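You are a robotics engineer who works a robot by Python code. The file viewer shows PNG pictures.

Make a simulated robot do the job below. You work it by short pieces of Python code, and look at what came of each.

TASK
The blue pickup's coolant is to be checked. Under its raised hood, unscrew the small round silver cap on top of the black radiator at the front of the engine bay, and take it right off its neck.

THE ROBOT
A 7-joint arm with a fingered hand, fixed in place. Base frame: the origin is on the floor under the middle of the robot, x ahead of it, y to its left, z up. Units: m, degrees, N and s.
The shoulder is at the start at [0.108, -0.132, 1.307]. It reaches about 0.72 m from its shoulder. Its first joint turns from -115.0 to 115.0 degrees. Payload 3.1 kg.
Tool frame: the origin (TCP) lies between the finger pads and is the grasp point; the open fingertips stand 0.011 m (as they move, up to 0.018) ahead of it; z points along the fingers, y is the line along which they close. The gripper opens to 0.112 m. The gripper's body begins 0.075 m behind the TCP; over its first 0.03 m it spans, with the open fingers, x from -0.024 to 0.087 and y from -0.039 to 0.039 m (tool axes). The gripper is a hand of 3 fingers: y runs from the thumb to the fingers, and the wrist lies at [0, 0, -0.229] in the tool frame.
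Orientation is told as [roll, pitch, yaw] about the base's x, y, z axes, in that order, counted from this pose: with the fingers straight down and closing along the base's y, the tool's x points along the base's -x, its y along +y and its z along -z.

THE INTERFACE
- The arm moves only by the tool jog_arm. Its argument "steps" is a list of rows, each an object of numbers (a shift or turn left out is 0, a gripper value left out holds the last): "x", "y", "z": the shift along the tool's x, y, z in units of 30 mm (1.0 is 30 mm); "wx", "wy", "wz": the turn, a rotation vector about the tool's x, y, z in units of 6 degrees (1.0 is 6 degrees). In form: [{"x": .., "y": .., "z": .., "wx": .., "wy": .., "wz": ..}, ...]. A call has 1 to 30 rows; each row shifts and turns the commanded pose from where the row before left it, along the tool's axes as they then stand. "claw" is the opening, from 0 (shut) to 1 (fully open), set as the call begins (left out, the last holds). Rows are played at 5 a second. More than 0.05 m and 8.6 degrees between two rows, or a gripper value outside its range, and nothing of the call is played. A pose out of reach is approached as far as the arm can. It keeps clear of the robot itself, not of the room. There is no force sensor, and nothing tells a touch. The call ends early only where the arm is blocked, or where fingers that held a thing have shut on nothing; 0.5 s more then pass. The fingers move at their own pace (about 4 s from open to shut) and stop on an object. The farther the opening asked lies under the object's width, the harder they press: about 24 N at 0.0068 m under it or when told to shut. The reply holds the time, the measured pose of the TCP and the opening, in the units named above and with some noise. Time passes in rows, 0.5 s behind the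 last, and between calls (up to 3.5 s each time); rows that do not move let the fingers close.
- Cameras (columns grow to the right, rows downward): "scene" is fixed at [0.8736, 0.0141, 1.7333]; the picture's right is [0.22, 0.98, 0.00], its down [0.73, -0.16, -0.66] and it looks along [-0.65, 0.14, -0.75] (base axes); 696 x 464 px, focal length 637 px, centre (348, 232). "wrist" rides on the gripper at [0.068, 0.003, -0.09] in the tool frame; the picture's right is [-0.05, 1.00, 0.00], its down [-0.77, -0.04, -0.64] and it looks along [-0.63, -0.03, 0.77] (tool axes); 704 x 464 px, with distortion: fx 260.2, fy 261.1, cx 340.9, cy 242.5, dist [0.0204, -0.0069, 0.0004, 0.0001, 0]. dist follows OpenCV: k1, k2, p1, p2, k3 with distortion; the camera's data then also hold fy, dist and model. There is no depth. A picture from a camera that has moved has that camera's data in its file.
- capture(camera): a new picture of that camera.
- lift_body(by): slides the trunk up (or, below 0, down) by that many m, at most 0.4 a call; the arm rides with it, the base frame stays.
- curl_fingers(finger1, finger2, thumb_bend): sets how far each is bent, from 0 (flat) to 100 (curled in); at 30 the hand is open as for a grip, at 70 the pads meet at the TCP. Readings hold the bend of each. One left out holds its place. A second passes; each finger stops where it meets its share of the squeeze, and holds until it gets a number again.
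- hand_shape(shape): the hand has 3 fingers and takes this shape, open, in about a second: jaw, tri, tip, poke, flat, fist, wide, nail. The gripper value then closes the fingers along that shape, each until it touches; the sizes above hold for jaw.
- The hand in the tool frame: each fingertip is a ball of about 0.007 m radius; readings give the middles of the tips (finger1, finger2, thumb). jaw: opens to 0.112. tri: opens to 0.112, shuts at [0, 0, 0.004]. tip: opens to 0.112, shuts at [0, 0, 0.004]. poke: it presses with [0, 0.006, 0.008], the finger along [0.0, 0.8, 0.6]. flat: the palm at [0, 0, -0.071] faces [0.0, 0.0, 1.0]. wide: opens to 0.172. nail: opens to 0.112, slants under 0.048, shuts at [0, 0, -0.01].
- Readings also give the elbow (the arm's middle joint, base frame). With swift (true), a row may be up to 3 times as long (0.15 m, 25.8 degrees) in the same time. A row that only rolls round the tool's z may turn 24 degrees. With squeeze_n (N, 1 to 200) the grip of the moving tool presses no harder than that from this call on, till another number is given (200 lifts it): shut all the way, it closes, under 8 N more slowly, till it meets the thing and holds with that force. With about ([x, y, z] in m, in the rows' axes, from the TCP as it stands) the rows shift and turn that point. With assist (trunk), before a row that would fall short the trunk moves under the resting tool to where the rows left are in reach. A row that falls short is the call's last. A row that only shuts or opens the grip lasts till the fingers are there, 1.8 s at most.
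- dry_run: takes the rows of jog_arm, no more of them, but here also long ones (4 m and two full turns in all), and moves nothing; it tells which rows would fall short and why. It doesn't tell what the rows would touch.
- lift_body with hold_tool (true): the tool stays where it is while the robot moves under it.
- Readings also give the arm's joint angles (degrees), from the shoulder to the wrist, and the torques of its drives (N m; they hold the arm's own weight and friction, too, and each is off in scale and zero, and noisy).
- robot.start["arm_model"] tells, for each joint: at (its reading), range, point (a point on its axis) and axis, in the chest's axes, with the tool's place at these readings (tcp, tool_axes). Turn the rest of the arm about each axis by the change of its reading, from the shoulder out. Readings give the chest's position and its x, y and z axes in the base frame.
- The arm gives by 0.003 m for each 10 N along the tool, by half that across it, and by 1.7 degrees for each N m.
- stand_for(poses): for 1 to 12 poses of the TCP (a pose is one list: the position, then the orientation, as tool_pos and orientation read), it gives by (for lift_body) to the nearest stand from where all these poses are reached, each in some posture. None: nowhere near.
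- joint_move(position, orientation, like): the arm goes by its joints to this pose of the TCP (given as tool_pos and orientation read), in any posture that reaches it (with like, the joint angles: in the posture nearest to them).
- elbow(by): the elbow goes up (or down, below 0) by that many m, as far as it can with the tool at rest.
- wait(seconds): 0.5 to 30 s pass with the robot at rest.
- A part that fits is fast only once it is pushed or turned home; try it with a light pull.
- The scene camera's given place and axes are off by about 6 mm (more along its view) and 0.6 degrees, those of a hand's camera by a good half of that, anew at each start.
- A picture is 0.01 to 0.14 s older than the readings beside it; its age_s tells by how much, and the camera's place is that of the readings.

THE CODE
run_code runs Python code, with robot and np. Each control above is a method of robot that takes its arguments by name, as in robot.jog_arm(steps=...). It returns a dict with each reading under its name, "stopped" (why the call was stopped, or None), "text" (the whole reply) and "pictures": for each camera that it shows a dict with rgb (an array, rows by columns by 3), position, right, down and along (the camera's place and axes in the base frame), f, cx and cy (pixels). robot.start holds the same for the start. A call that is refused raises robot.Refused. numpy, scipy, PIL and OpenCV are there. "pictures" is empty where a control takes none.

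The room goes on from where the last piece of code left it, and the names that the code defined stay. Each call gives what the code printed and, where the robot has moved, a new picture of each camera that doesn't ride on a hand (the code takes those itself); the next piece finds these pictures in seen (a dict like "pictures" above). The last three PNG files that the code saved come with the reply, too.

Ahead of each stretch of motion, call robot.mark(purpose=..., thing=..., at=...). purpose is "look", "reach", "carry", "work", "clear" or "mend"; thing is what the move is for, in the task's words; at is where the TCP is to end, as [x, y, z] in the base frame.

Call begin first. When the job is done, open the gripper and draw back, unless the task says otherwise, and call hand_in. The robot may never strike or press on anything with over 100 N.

Request:
begin()

```text
The code runs in /workdir/runs/start0.
clock: 0.0
tool_pos: [0.3238, 0.0253, 1.3038]
orientation: [0.0, 0.0, 0.1]
gripper_width: 0.1119
shape: jaw
bend: [30.0, 30.0, 30.0]
fingertips: [[0.0103, 0.0621, 0.0042], [-0.0101, 0.0617, 0.005], [0.0009, -0.0632, 0.0038]]
joint angles: [70.1, -106.1, 1.4, 104.0, 0.0, 74.6, -54.0]
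joint torques: [-0.06, 0.26, -4.67, -3.5, -0.04, -0.07, 0.04]
elbow: [0.1378, -0.1098, 1.563]
trunk travel left (down, up): [-0.904, 0.086]
chest position: [0.0004, -0.0002, 1.326]
chest axes: [[1.0, 0.0, -0.0003], [0.0, 1.0, -0.0001], [0.0003, 0.0001, 1.0]]
at 0 s; pictures: scene
```

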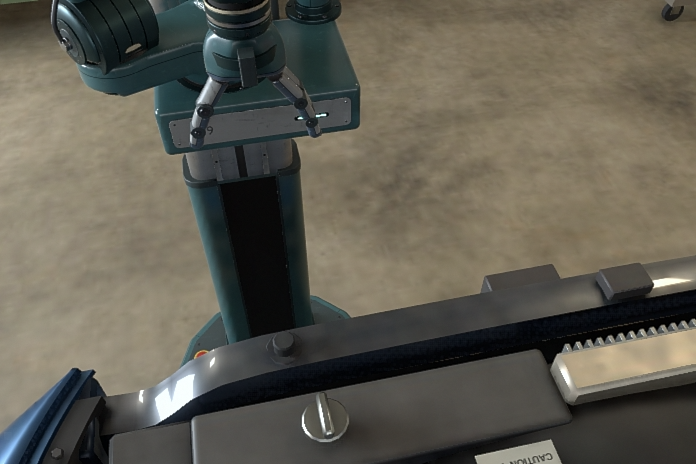

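```python
import numpy as np, cv2
from PIL import Image
print({k:v for k,v in robot.start.items() if k not in ('pictures','text')})
s=robot.capture(camera='scene'); w=robot.capture(camera='wrist')
S0=s['pictures']['scene']; W0=w['pictures']['wrist']
for P in (S0,W0): print({k:v for k,v in P.items() if k!='rgb'})
Image.fromarray(W0['rgb']).resize((1408,928),Image.LANCZOS).save('w0.png')
Image.fromarray(S0['rgb'][364:464,265:385]).resize((960,800),Image.BICUBIC).save('s0c.png')
Image.fromarray(S0['rgb']).resize((1392,928),Image.LANCZOS).save('s0.png')
```

```text
{'stopped': None, 'clock': 0.0, 'tool_pos': [0.3238, 0.0253, 1.3038], 'orientation': [0.0, 0.0, 0.1], 'gripper_width': 0.1119, 'shape': 'jaw', 'bend': [30.0, 30.0, 30.0], 'fingertips': [[0.0103, 0.0621, 0.0042], [-0.0101, 0.0617, 0.005], [0.0009, -0.0632, 0.0038]], 'joint angles': [70.1, -106.1, 1.4, 104.0, 0.0, 74.6, -54.0], 'joint torques': [-0.06, 0.26, -4.67, -3.5, -0.04, -0.07, 0.04], 'elbow': [0.1378, -0.1098, 1.563], 'trunk travel left (down, up)': [-0.904, 0.086], 'chest position': [0.0004, -0.0002, 1.326], 'chest axes': [[1.0, 0.0, -0.0003], [0.0, 1.0, -0.0001], [0.0003, 0.0001, 1.0]], 'arm_model': {'at': [70.08, -106.09, 1.4, 103.99, 0.0, 74.62, -53.98], 'range': [[-112.0, 112.0], [-135.0, 135.0], [-18.0, 155.0], [2.0, 147.0], [-164.0, 164.0], [-115.0, 115.0], [-172.0, 172.0]], 'point': [[0.0597, -0.0002, -0.0999], [0.1074, -0.1318, -0.0199], [0.1073, -0.1318, 0.0001], [0.139, -0.1088, 0.2347], [0.2028, -0.0624, 0.2477], [0.3233, 0.0252, 0.2067], [0.3233, 0.0252, 0.1367]], 'axis': [[0.0003, 0.0001, -1.0], [0.0003, 0.0001, -1.0], [-0.5879, 0.8089, -0.0001], [-0.5879, 0.8089, -0.0001], [0.78, 0.5669, -0.2651], [-0.5879, 0.8089, -0.0001], [0.0002, 0.0, -1.0]], 'slides': [False, False, False, False, False,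 False, False], 'tcp': [0.3234, 0.0252, -0.022], 'tool_axes': [[-1.0, 0.0001, -0.0002], [0.0001, 1.0, 0.0], [0.0002, 0.0, -1.0]]}}
{'position': array([0.8736, 0.0141, 1.7333]), 'right': array([0.2169, 0.9762, 0.    ]), 'down': array([ 0.7303, -0.1622, -0.6635]), 'along': array([-0.6477,  0.1439, -0.7481]), 'f': 637.4, 'cx': 348.0, 'cy': 232.0, 'age_s': 0.026}
{'position': array([0.2563, 0.0303, 1.3943]), 'right': array([ 4.720e-02,  9.989e-01, -9.000e-04]), 'down': array([ 0.7698, -0.0358,  0.6373]), 'along': array([ 0.6366, -0.0308, -0.7706]), 'f': 260.2, 'cx': 340.9, 'cy': 242.5, 'fy': 261.1, 'dist': array([ 0.0204, -0.0069,  0.0004,  0.0001,  0.    ]), 'model': 'radial', 'age_s': 0.035}
at 0 s; pictures: w0.png, s0c.png, s0.png
```

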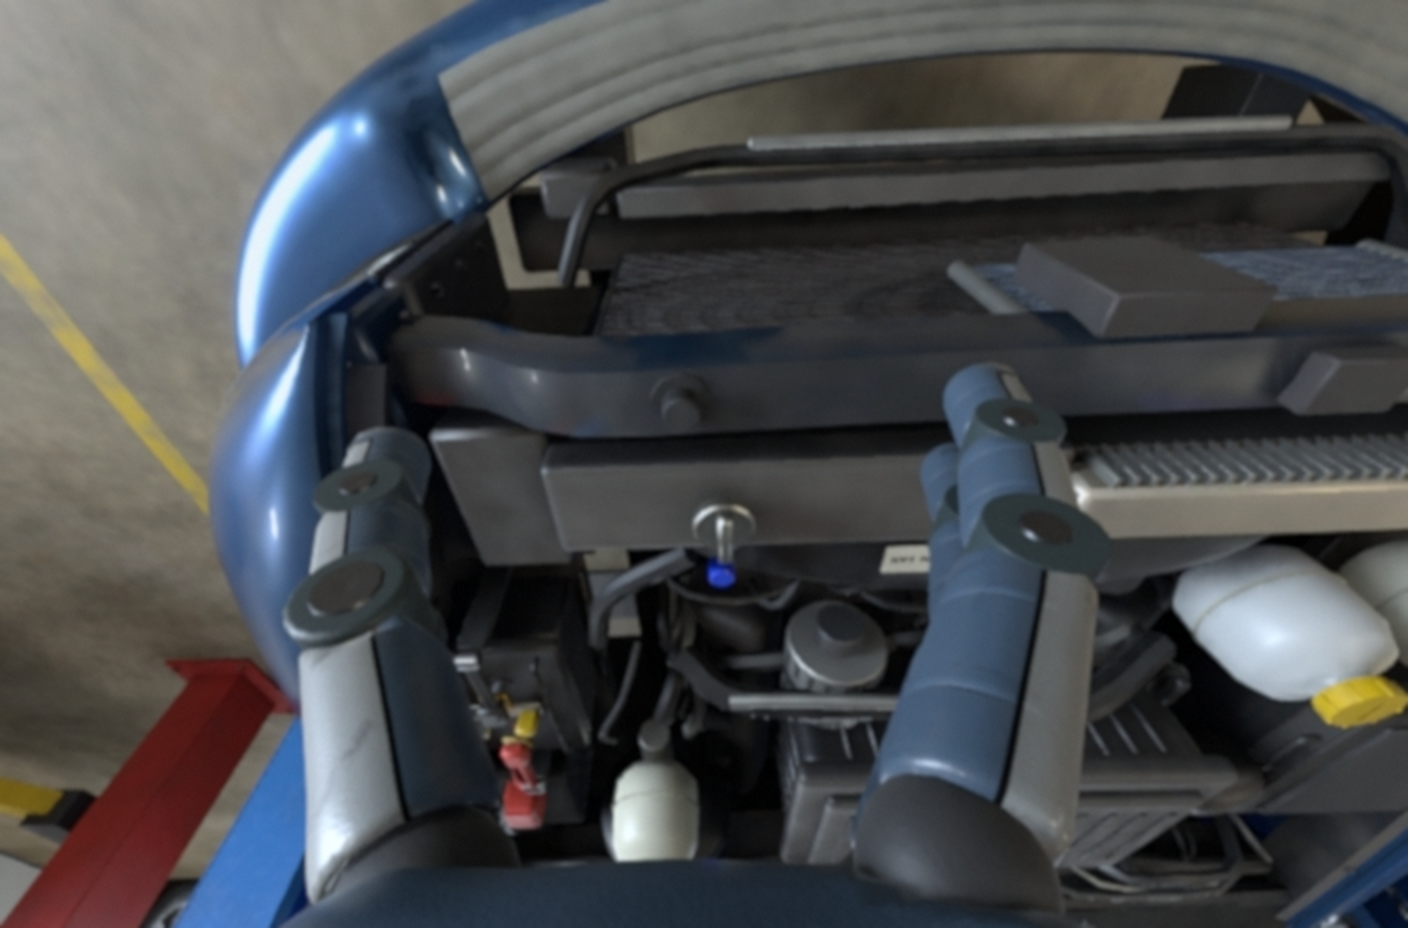

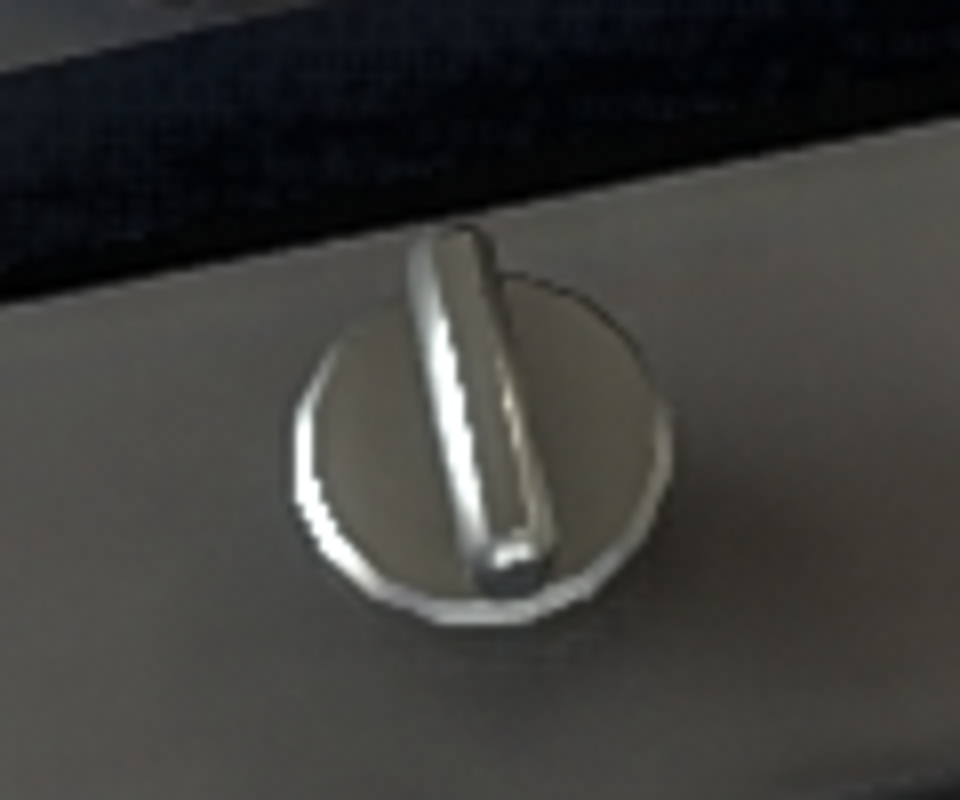

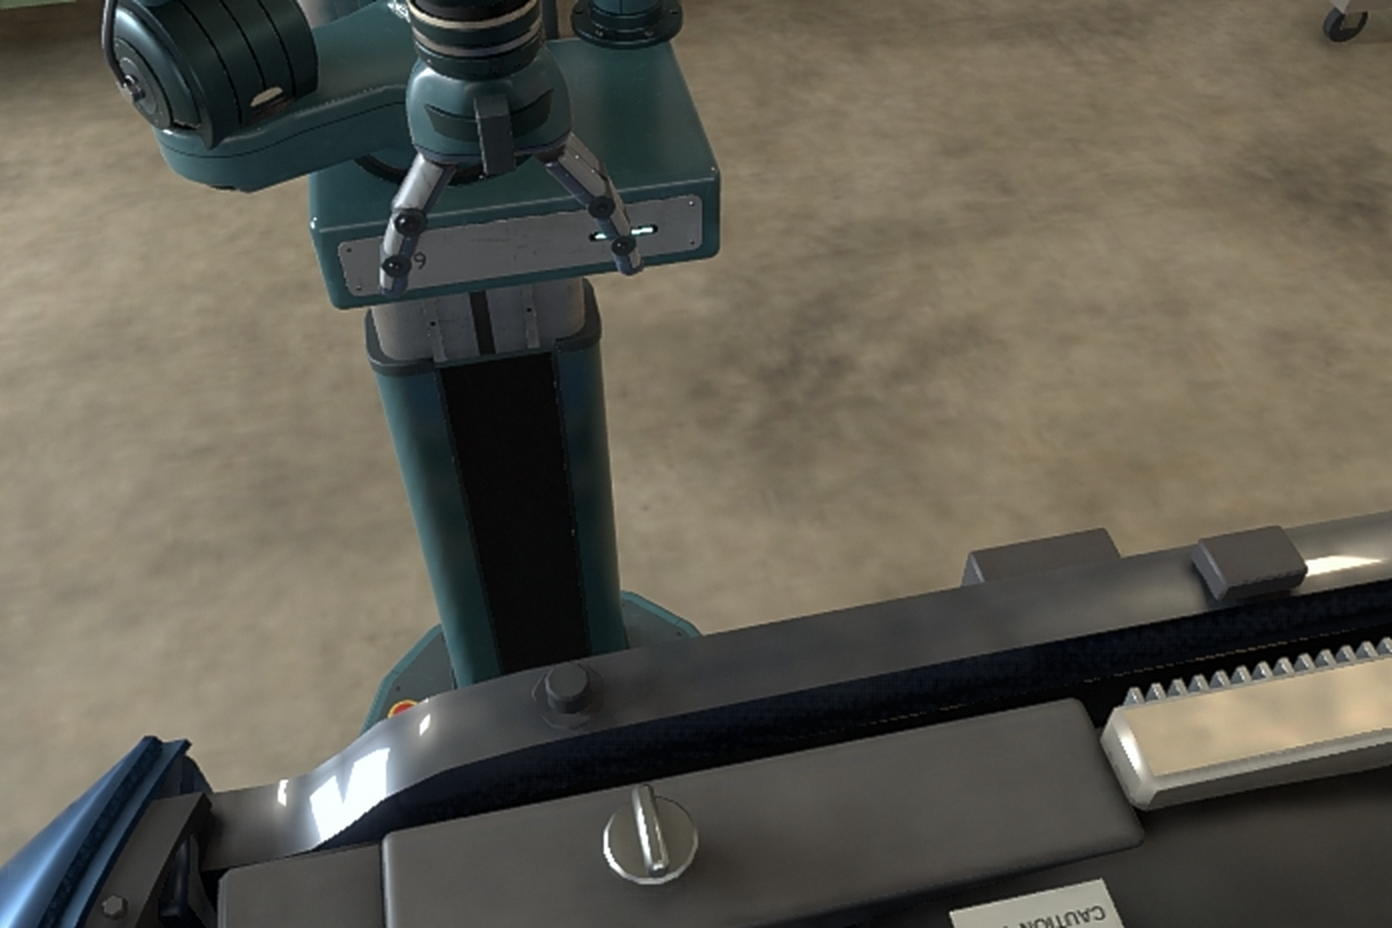

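```python
def ray(P,u,v):
    if 'dist' in P:
        K=np.array([[P['f'],0,P['cx']],[0,P['fy'],P['cy']],[0,0,1.]])
        x,y=cv2.undistortPoints(np.array([[[u,v]]],float),K,np.array(P['dist'],float))[0,0]
    else: x,y=(u-P['cx'])/P['f'],(v-P['cy'])/P['f']
    d=x*np.array(P['right'])+y*np.array(P['down'])+np.array(P['along'])
    return np.array(P['position']),d/np.linalg.norm(d)
def tri(*rs):
    A=sum(np.eye(3)-np.outer(d,d) for o,d in rs); b=sum((np.eye(3)-np.outer(d,d))@o for o,d in rs)
    p=np.linalg.solve(A,b)
    return p.round(4),[round(float(np.linalg.norm(np.cross(p-o,d))),4) for o,d in rs]
def proj(P,p):
    p=np.atleast_2d(p)-np.array(P['position'])
    R=np.array([P['right'],P['down'],P['along']])
    q=p@R.T
    K=np.array([[P['f'],0,P['cx']],[0,P.get('fy',P['f']),P['cy']],[0,0,1.]])
    return cv2.projectPoints(q,np.zeros(3),np.zeros(3),K,np.array(P.get('dist',np.zeros(5)),float))[0][:,0]
def onz(P,u,v,z):
    o,d=ray(P,u,v); return o+d*(z-o[2])/d[2]
def crop(P,u0,v0,u1,v1,k,name):
    Image.fromarray(P['rgb'][v0:v1,u0:u1]).resize(((u1-u0)*k,(v1-v0)*k),Image.BICUBIC).save(name)
crop(W0,320,180,420,300,8,'w0c.png')
print('cap',tri(ray(S0,325.3,419.5),ray(W0,362,262)))
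print('bolt',tri(ray(S0,283.5,341.5),ray(W0,340,204)))
print('rad corner',tri(ray(S0,192,417),ray(W0,273,224)))
print('label',tri(ray(S0,475,456),ray(W0,442,273)))
print('tips',proj(S0,[[0.3238-.0103,.0253+.0621,1.3],[0.3238+.0103,.0253+.0621,1.3],[0.3238,.0253-.0632,1.3]]))
print('tips',proj(W0,[[0.3238-.0103,.0253+.0621,1.3],[0.3238+.0103,.0253+.0621,1.3],[0.3238,.0253-.0632,1.3]]))
```

```text
cap (array([0.5657, 0.0542, 1.0739]), [0.0028, 0.0028])
bolt (array([0.4536, 0.0234, 1.0683]), [0.004, 0.004])
rad corner (array([ 0.5088, -0.0946,  1.0329]), [0.0029, 0.0029])
label (array([0.6301, 0.2092, 1.0448]), [0.0022, 0.0022])
tips [[302.37045616 110.05760262]
 [305.64346348 121.69586672]
 [186.92529508 131.96191795]]
tips [[486.83021897 198.20998299]
 [472.88710194 237.62268171]
 [196.80149863 229.83531216]]
at 0 s; pictures: w0c.png
```

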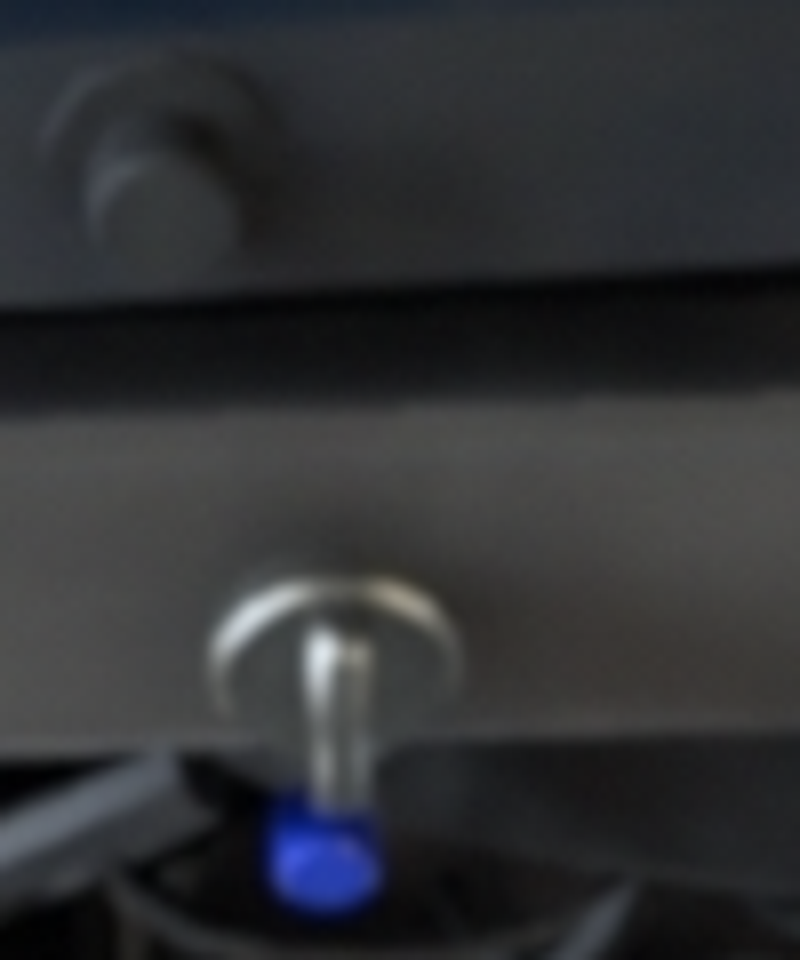

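```python
from scipy.spatial.transform import Rotation as Rot
def avg(cam,n=8):
    rs=[robot.capture(camera=cam) for _ in range(n)]
    Ps=[r['pictures'][cam] for r in rs]
    P=dict(Ps[0]); P['f32']=np.mean([p['rgb'].astype(float) for p in Ps],0); P['rgb']=P['f32'].round().astype(np.uint8)
    for k in ('position','right','down','along'): P[k]=np.mean([p[k] for p in Ps],0)
    P['r']=rs[-1]
    return P
def cropg(P,u0,v0,u1,v1,k,name,lo=20,hi=140):
    a=P.get('f32',P['rgb'].astype(float))[v0:v1,u0:u1]
    a=cv2.resize(a,None,fx=k,fy=k,interpolation=cv2.INTER_CUBIC)
    Image.fromarray((np.clip((a-lo)/(hi-lo),0,1)*255).astype(np.uint8)).save(name)
S0=avg('scene',5); W0=avg('wrist',5)
print(W0['r']['text'])
cropg(S0,285,384,365,464,10,'a.png',30,120)
cropg(W0,335,235,390,295,14,'b.png',30,140)
cropg(S0,170,60,340,160,7,'c.png',0,220)
R0=np.diag([-1.,1,-1])
def Rof(o): return Rot.from_euler('xyz',o,degrees=True).as_matrix()@R0
def rows_from(poses,p,R):
    out=[]
    for q,Q in poses:
        d=R.T@(np.array(q)-p)/0.03; w=Rot.from_matrix(R.T@Q).as_rotvec(degrees=True)/6
        out.append(dict(zip(('x','y','z','wx','wy','wz'),[float(round(v,5)) for v in (*d,*w)])))
        p,R=np.array(q),Q
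    return out
p0=np.array([0.3238,0.0253,1.3038]); p1=np.array([0.562,0.05,1.15])
n=26
poses=[(p0+(p1-p0)*(i+1)/n,Rof([0,0,-210*(i+1)/n])) for i in range(n)]
print(robot.dry_run(steps=rows_from(poses,p0,Rof([0,0,0]))+[{'z':2.4},{'wz':-25},{'wz':-26}])['text'])
print('cap',tri(ray(S0,325.3-9,419.5-9),ray(W0,361.5,262.5)))
print('bolt',tri(ray(S0,283.5-9,341.5-9),ray(W0,340,207)))
print('rad corner',tri(ray(S0,192-9,417-9),ray(W0,273,224)))
```

```text
taken
every row is in reach
fingertips at the last pose, as now bent (base frame): [[0.501, 0.034, 1.074], [0.499, 0.054, 1.074], [0.625, 0.057, 1.075]]
cap (array([0.5576, 0.0494, 1.0832]), [0.0005, 0.0005])
bolt (array([0.4489, 0.0191, 1.0838]), [0.0006, 0.0006])
rad corner (array([ 0.502 , -0.097 ,  1.0428]), [0.0028, 0.0028])
at 0 s; pictures: scene, a.png, b.png, c.png
```

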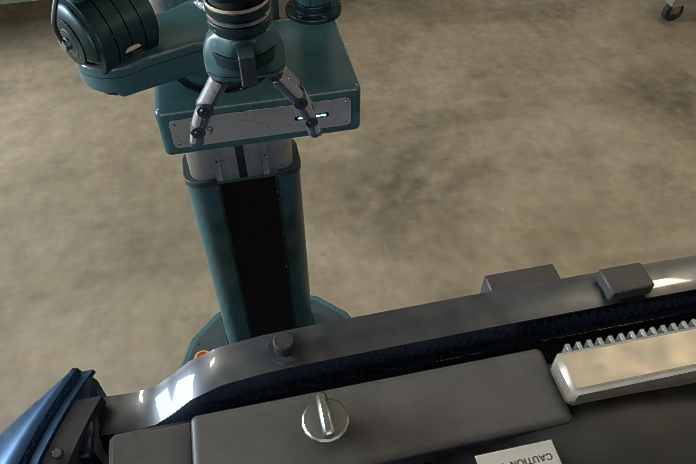

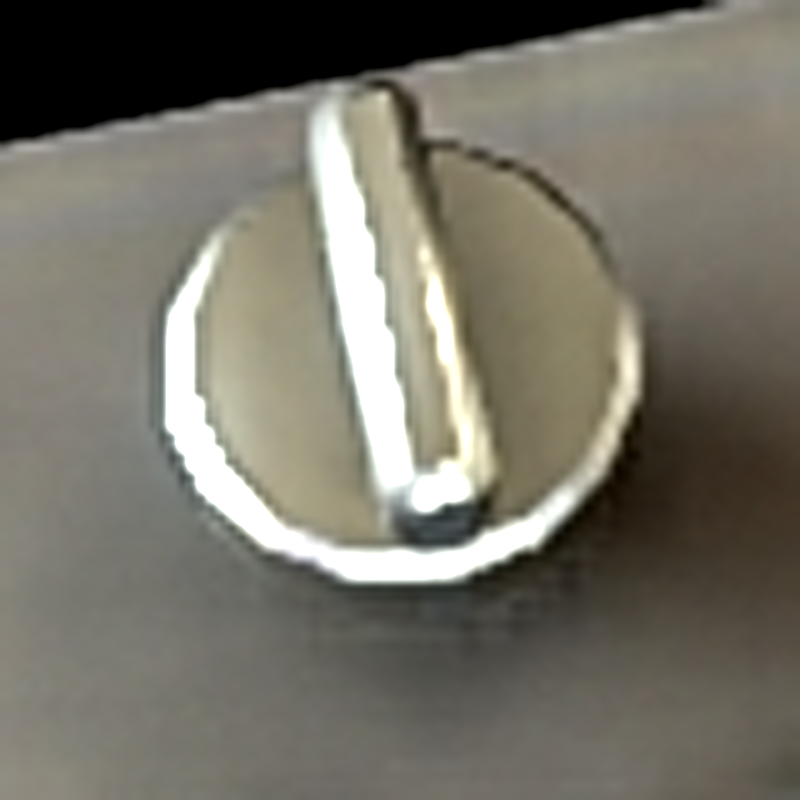

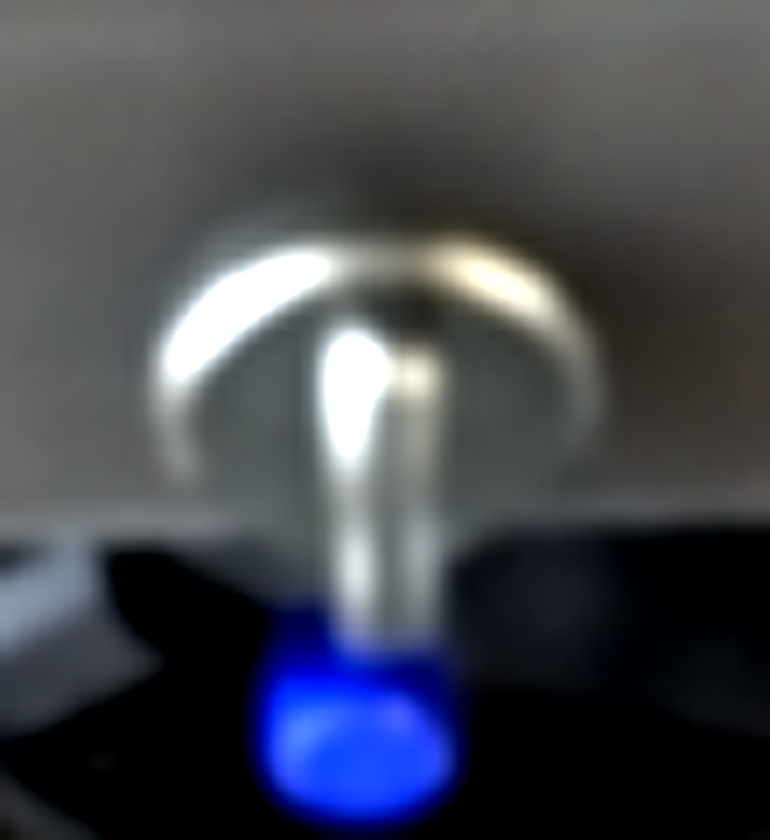

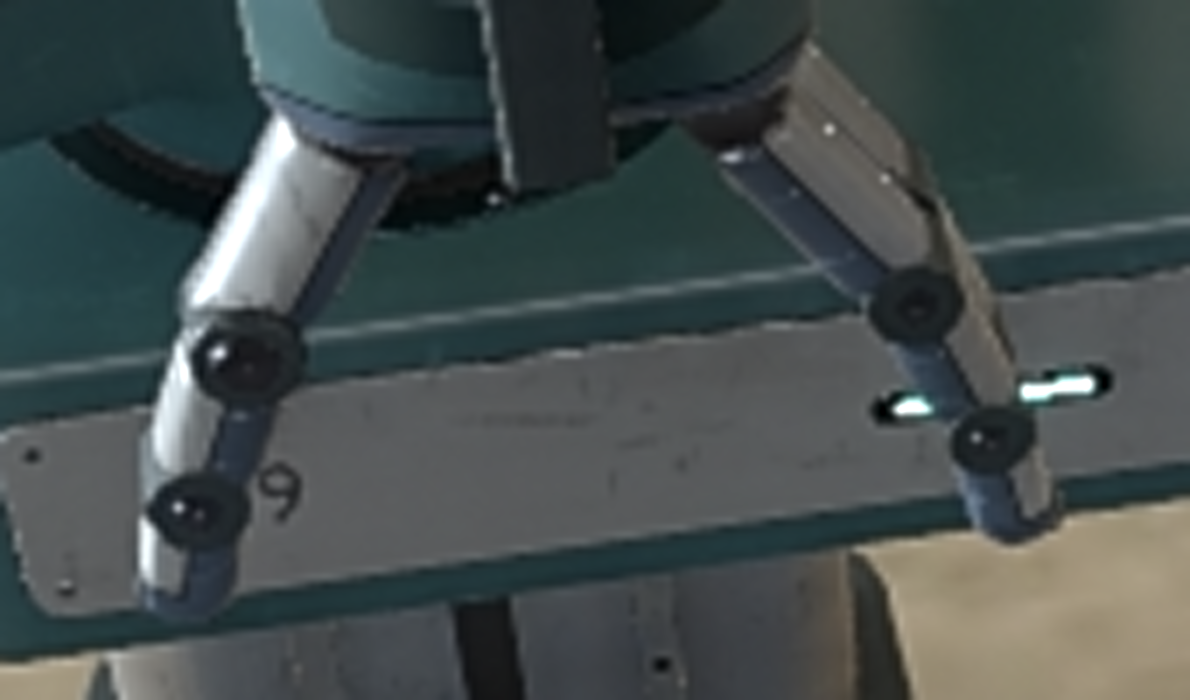

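```python
cur={'p':np.array([0.3238,0.0253,1.3038]),'yaw':0.0}
def show(r):
    for k in ('stopped','clock','tool_pos','orientation','gripper_width','bend','fingertips','joint angles','joint torques','elbow','chest position'): print(k,r.get(k))
def go(pys,claw=None,**kw):
    rows=rows_from([(p,Rof([0,0,y])) for p,y in pys],cur['p'],Rof([0,0,cur['yaw']]))
    if claw is not None: rows[0]['claw']=claw
    r=robot.jog_arm(steps=rows,**kw)
    cur['p'],cur['yaw']=np.array(pys[-1][0],float),pys[-1][1]
    return r
p1=np.array([0.558,0.049,1.145]); n=26
path=[(p0+(p1-p0)*(i+1)/n,-205*(i+1)/n) for i in range(n)]
robot.mark(purpose='reach',thing='small round silver radiator cap',at=[0.558,0.049,1.087])
try:
    r=go(path[:14],claw=0.72)
except robot.Refused as e:
    print('ref',e); raise
show(r); W1=avg('wrist',2); S1=avg('scene',1)
r=go(path[14:]); show(r); W2=avg('wrist',3); S2=avg('scene',1)
Image.fromarray(W1['rgb']).resize((1408,928),Image.LANCZOS).save('w1.png')
Image.fromarray(W2['rgb']).resize((1408,928),Image.LANCZOS).save('w2.png')
```

```text
ref a row must be an object with the names that the interface gives
Traceback (most recent call last):
  File "code4", line 15, in <module>
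    r=go(path[:14],claw=0.72)
  File "code4", line 8, in go
    r=robot.jog_arm(steps=rows,**kw)
Refused: a row must be an object with the names that the interface gives
at 0 s; pictures: none, as the robot has not moved
```

```python
def go(pys,claw=None,**kw):
    rows=rows_from([(p,Rof([0,0,y])) for p,y in pys],cur['p'],Rof([0,0,cur['yaw']]))
    if claw is not None: kw['claw']=claw
    r=robot.jog_arm(steps=rows,**kw)
    cur['p'],cur['yaw']=np.array(pys[-1][0],float),pys[-1][1]
    return r
r=go(path[:14],claw=0.72)
show(r); W1=avg('wrist',1); S1=avg('scene',1)
assert not r['stopped']
r=go(path[14:]); show(r); W2=avg('wrist',3); S2=avg('scene',1)
Image.fromarray(W1['rgb']).resize((1408,928),Image.LANCZOS).save('w1.png')
Image.fromarray(W2['rgb']).resize((1408,928),Image.LANCZOS).save('w2.png')
```

```text
stopped None
clock 4.0
tool_pos [0.4496, 0.0388, 1.2191]
orientation [-0.1, -0.1, -110.1]
gripper_width 0.0801
bend [41.0, 41.0, 42.0]
fingertips [[0.0096, 0.0475, 0.0053], [-0.0097, 0.0468, 0.0049], [0.0007, -0.0478, 0.0038]]
joint angles [63.1, -89.7, 29.3, 86.1, 0.0, 64.7, 46.7]
joint torques [0.33, -0.24, -8.26, -3.09, -0.06, -0.08, 0.06]
elbow [0.2543, -0.0605, 1.5153]
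chest position [0.0011, 0.0002, 1.3251]
stopped None
clock 7.0
tool_pos [0.5577, 0.0497, 1.1459]
orientation [0.2, 0.0, 155.3]
gripper_width 0.0801
bend [41.0, 41.0, 42.0]
fingertips [[0.0096, 0.0475, 0.0053], [-0.0097, 0.0468, 0.0049], [0.0007, -0.0478, 0.0038]]
joint angles [44.5, -64.8, 51.4, 65.4, -0.1, 63.3, 135.1]
joint torques [0.47, -0.22, -10.35, -3.15, -0.14, -0.16, -0.03]
elbow [0.3542, -0.0282, 1.4497]
chest position [0.0028, 0.0007, 1.3276]
at 7 s; pictures: scene, w1.png, w2.png
```

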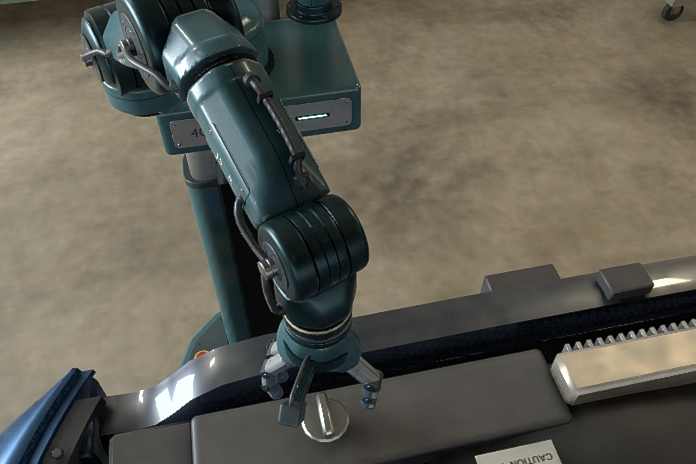

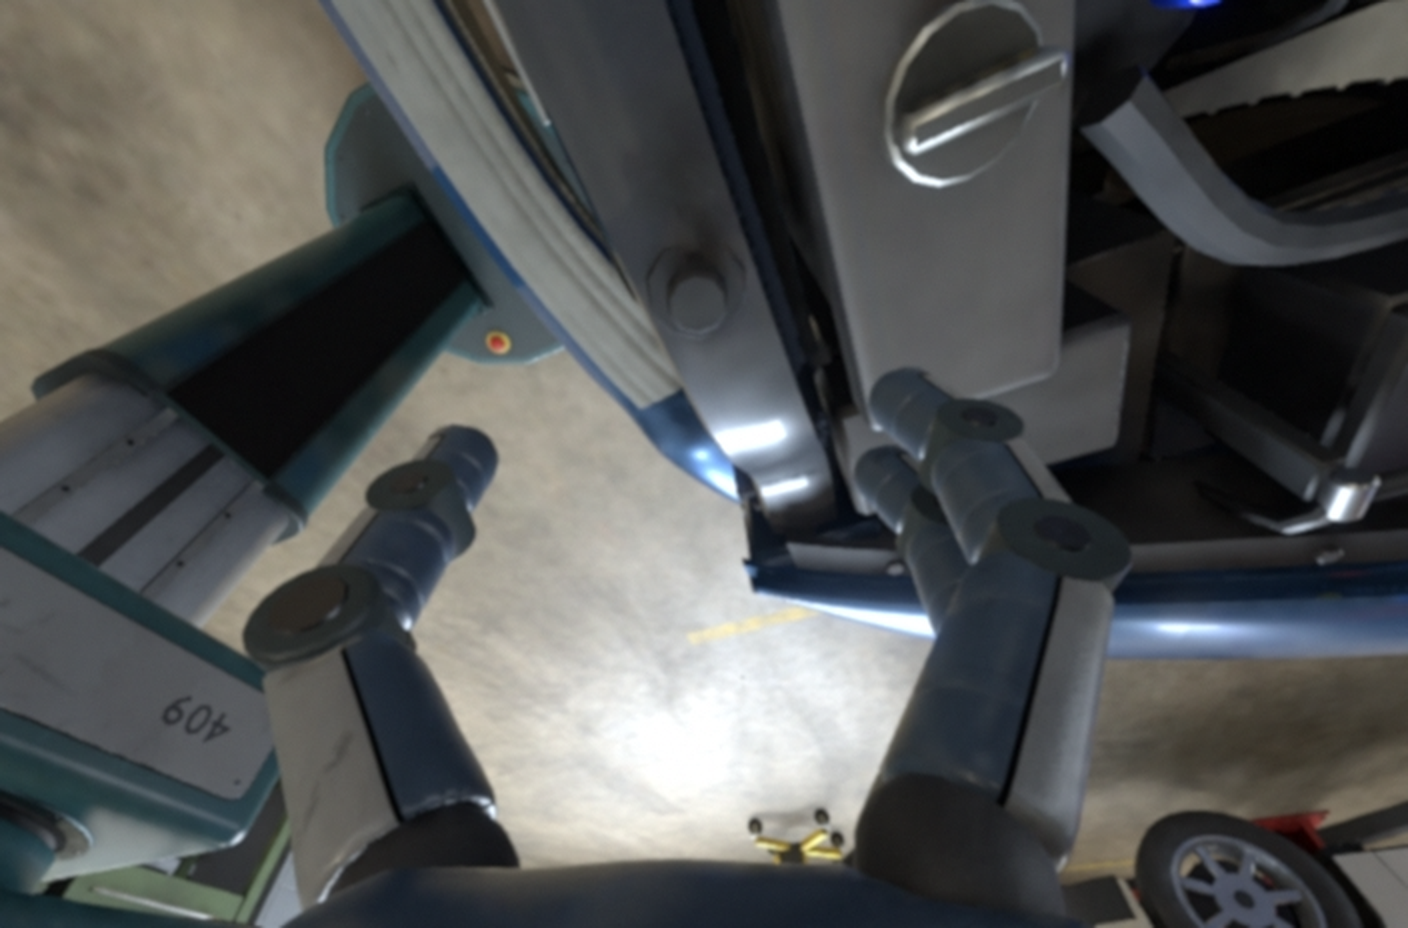

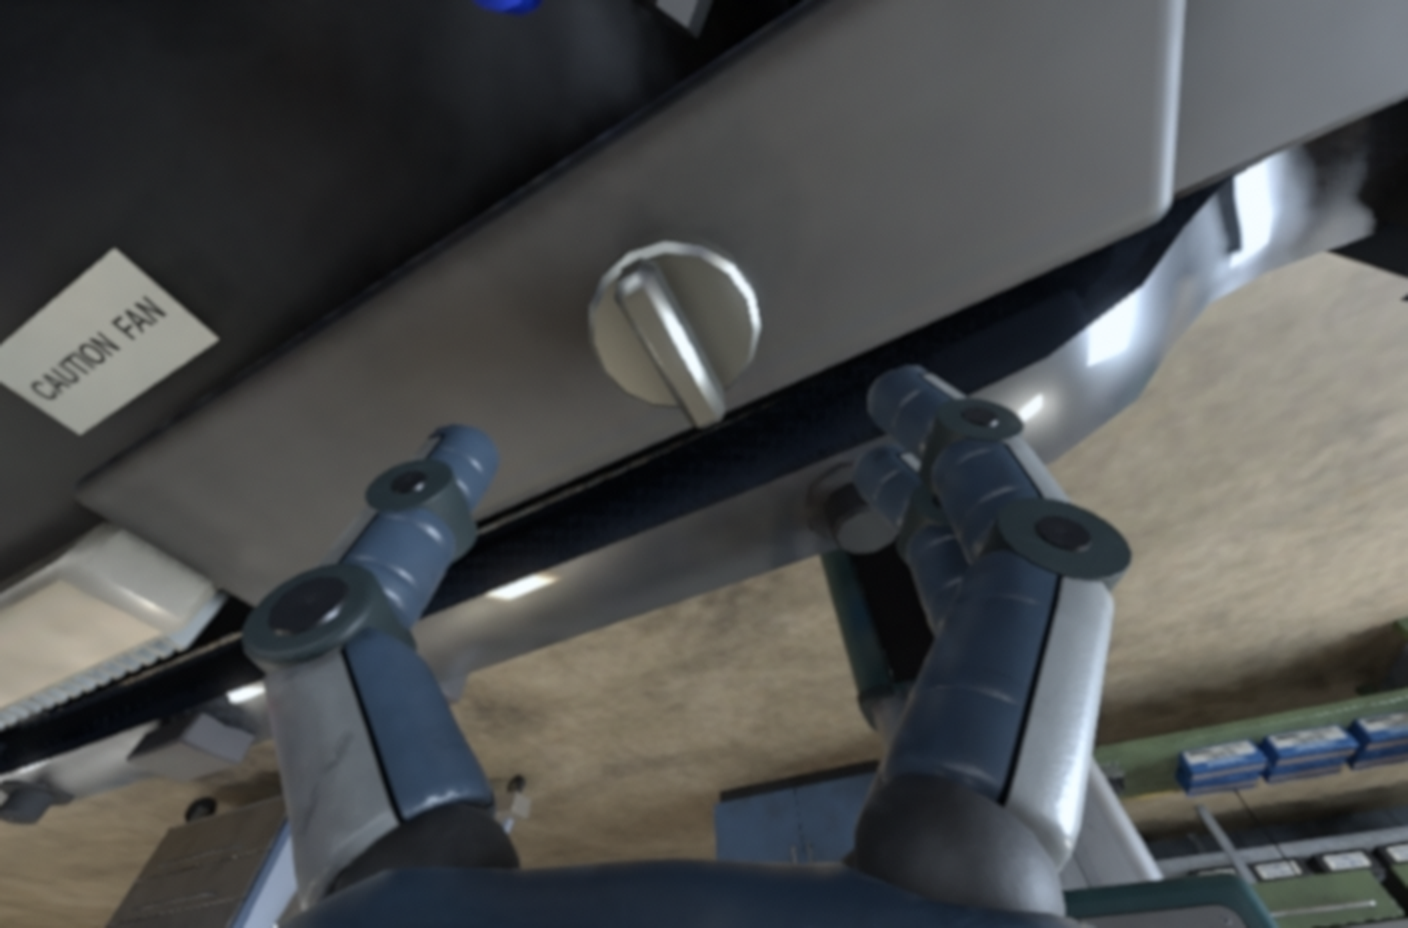

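```python
W2=avg('wrist',10)
cropg(W2,275,95,400,220,8,'a.png',50,150)
cropg(W1,410,0,545,105,8,'b.png',50,200)
crop(W2,275,95,400,220,8,'c.png')
print(tri(ray(W0,361.5,262.5),ray(W1,483,46),ray(W2,337,162)))
print('bolt',tri(ray(W0,340,207),ray(W1,348,151),ray(W2,433,264)))
print('ridge -x',tri(ray(W1,458,69),ray(W2,354,207)))
print('ridge +x',tri(ray(W1,530,34),ray(W2,316,146)))
print('corner',tri(ray(W0,273,224),ray(W2,584,105)))
print('corner2',tri(ray(W0,284,274),ray(W1,528,185)))
```

```text
(array([0.5626, 0.0511, 1.079 ]), [0.0011, 0.0017, 0.0009])
bolt (array([0.4498, 0.0206, 1.0817]), [0.001, 0.0008, 0.0003])
ridge -x (array([0.5399, 0.0504, 1.1005]), [0.0001, 0.0001])
ridge +x (array([0.5824, 0.0519, 1.1018]), [0.0001, 0.0001])
corner (array([ 0.5061, -0.1004,  1.0408]), [0.0054, 0.0054])
corner2 (array([ 0.608 , -0.094 ,  1.0561]), [0.001, 0.001])
at 7 s; pictures: a.png, b.png, c.png
```

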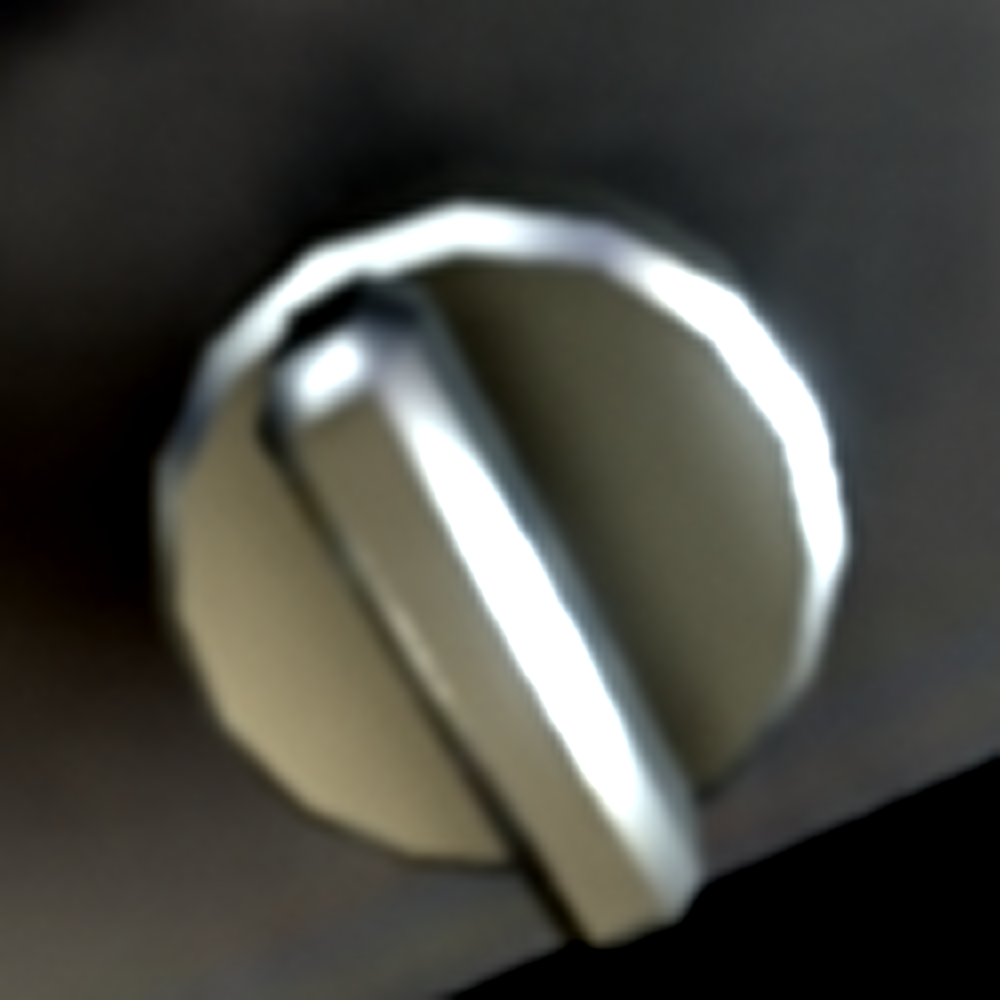

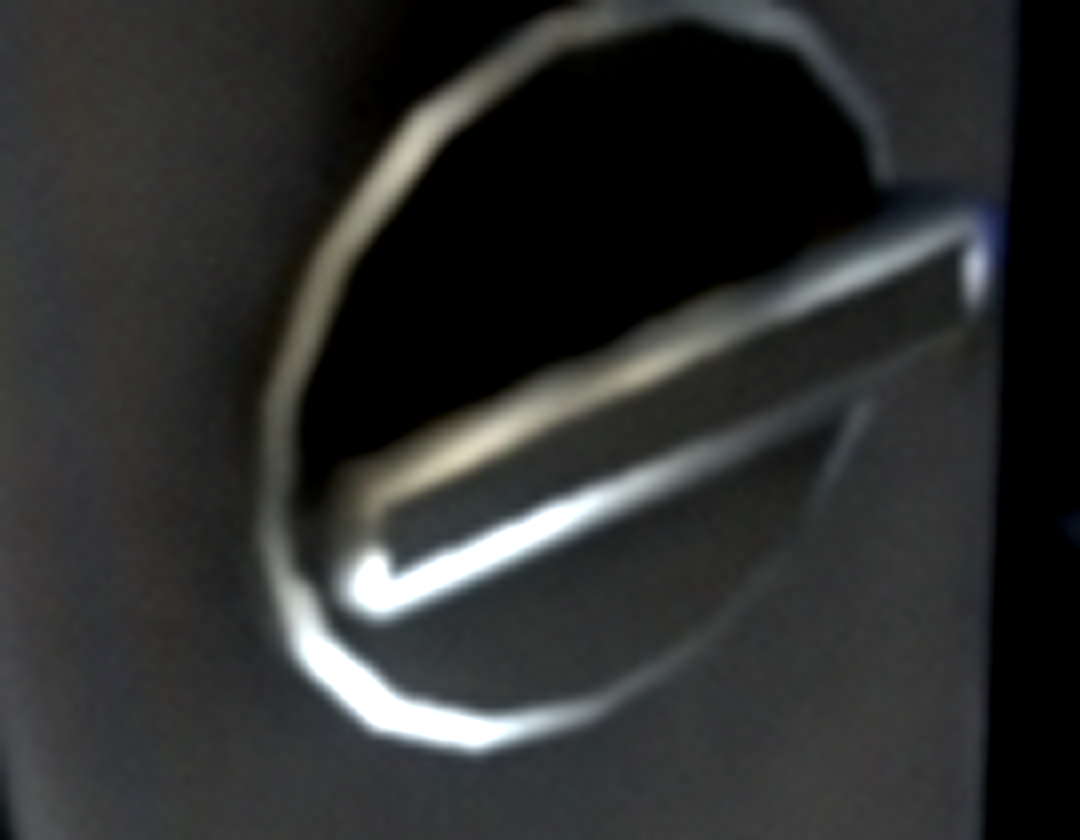

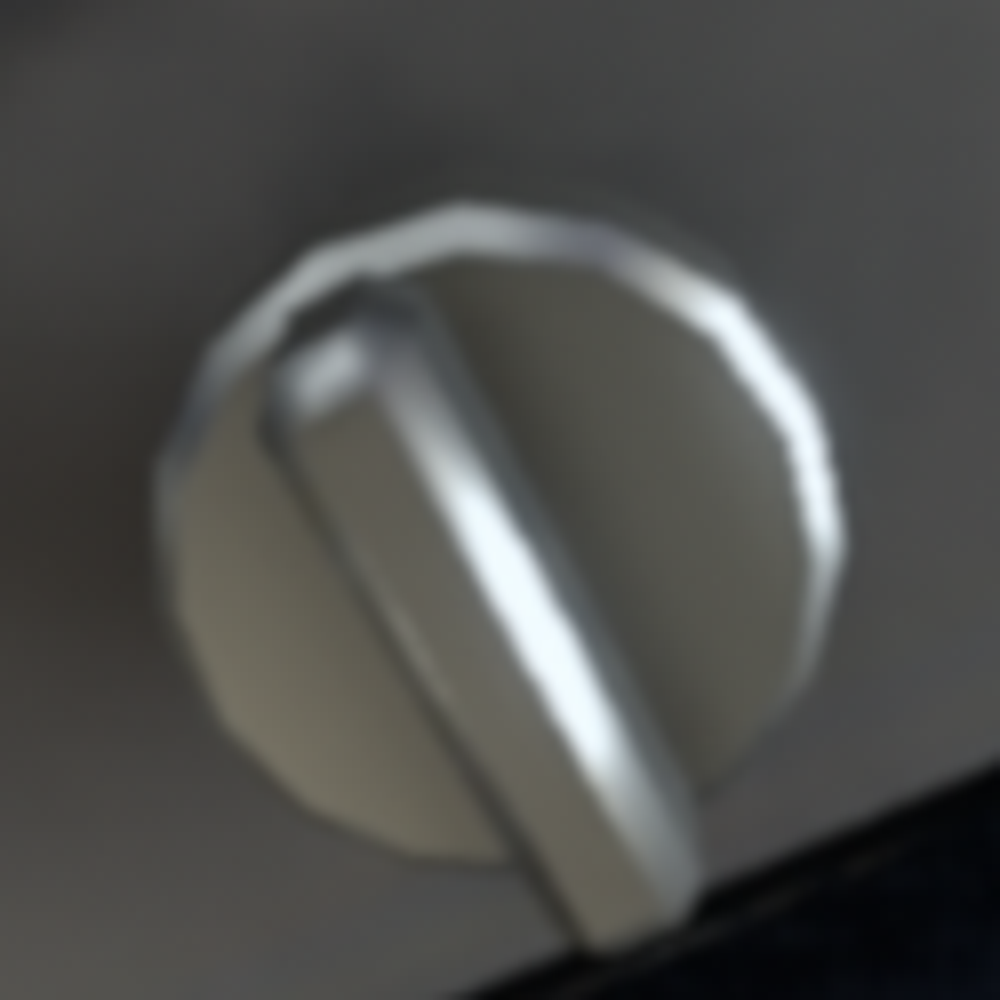

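```python
from scipy.optimize import least_squares
def cc(pts,k,o): return (np.array(pts,float)+0.5)/k-0.5+np.array(o)
rim={'W2':cc([(470,228),(600,243),(728,320),(805,430),(828,550),(805,665),(335,262),(225,365),(172,480),(178,590)],8,(275,95)),
'W1':cc([(280,420),(275,530),(312,640),(385,712),(480,732),(600,707),(715,630),(850,430),(880,150),(800,35),(700,5),(560,28),(420,130),(330,265)],8,(410,0)),
'W0':cc([(175,400),(185,350),(240,295),(310,268),(380,263),(480,275),(540,310),(585,390),(178,460)],14,(335,235)),
'S0':cc([(182,380),(185,320),(215,245),(215,470),(280,535),(360,565),(450,565),(540,525),(605,450),(632,360),(590,220),(500,150)],10,(285,384))}
V={'W0':W0,'W1':W1,'W2':W2,'S0':S0}
def adj(P,e):
    Q=dict(P); M=np.array([P['right'],P['down'],P['along']]).T
    Q['position']=P['position']+M@e[:3]; M=M@Rot.from_rotvec(e[3:]).as_matrix()
    Q['right'],Q['down'],Q['along']=M.T; return Q
def tipsW(r): return np.array(r['tool_pos'])+np.array(r['fingertips'])@Rof(r['orientation']).T
def overlay(P,pts,box,k,name,rad=None,extra=None):
    u0,v0,u1,v1=box
    a=cv2.resize(P['rgb'][v0:v1,u0:u1],None,fx=k,fy=k,interpolation=cv2.INTER_CUBIC)
    for p in pts:
        if rad:
            d=p-P['position']; d/=np.linalg.norm(d); e1=np.cross(d,[0,0,1.]); e1/=np.linalg.norm(e1); e2=np.cross(d,e1)
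            ps=[p+rad*(np.cos(t)*e1+np.sin(t)*e2) for t in np.linspace(0,6.28,24)]
        else: ps=[p]
        for u,v in proj(P,np.array(ps)): cv2.circle(a,(int((u-u0+.5)*k),int((v-v0+.5)*k)),1,(255,0,0),-1)
    Image.fromarray(a).save(name)
overlay(W2,tipsW(W2['r']),(190,160,500,280),5,'a.png',0.007)
overlay(S2,tipsW(S2['r']),(240,340,400,450),7,'b.png',0.007)
print(proj(W2,tipsW(W2['r'])),proj(S2,tipsW(S2['r'])),proj(S1,tipsW(S1['r'])))
overlay(S1,tipsW(S1['r']),(210,150,370,350),5,'c.png',0.007)
```

```text
Traceback (most recent call last):
  File "code7", line 24, in <module>
    overlay(W2,tipsW(W2['r']),(190,160,500,280),5,'a.png',0.007)
               ~~~~~^^^^^^^^^
  File "code7", line 13, in tipsW
    def tipsW(r): return np.array(r['tool_pos'])+np.array(r['fingertips'])@Rof(r['orientation']).T
                                  ~^^^^^^^^^^^^
KeyError: 'tool_pos'
at 7 s; pictures: none, as the robot has not moved
```

```python
r2=r; r1={'tool_pos':[0.4496,0.0388,1.2191],'orientation':[-0.1,-0.1,-110.1],'fingertips':r['fingertips']}
overlay(W2,tipsW(r2),(190,160,500,280),5,'a.png',0.007)
overlay(S2,tipsW(r2),(240,340,400,450),7,'b.png',0.007)
print(proj(W2,tipsW(r2)),proj(S2,tipsW(r2)),proj(S1,tipsW(r1)))
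overlay(S1,tipsW(r1),(210,150,370,350),5,'c.png',0.007)
```

```text
[[455.28020983 200.93853406]
 [444.25569495 237.85210529]
 [235.21549361 228.79328248]] [[267.77697775 384.36032387]
 [273.79231967 367.92231315]
 [360.64799793 394.01884066]] [[283.13192842 299.53783141]
 [264.25600709 296.63019604]
 [292.34027817 227.06349832]]
at 7 s; pictures: a.png, b.png, c.png
```

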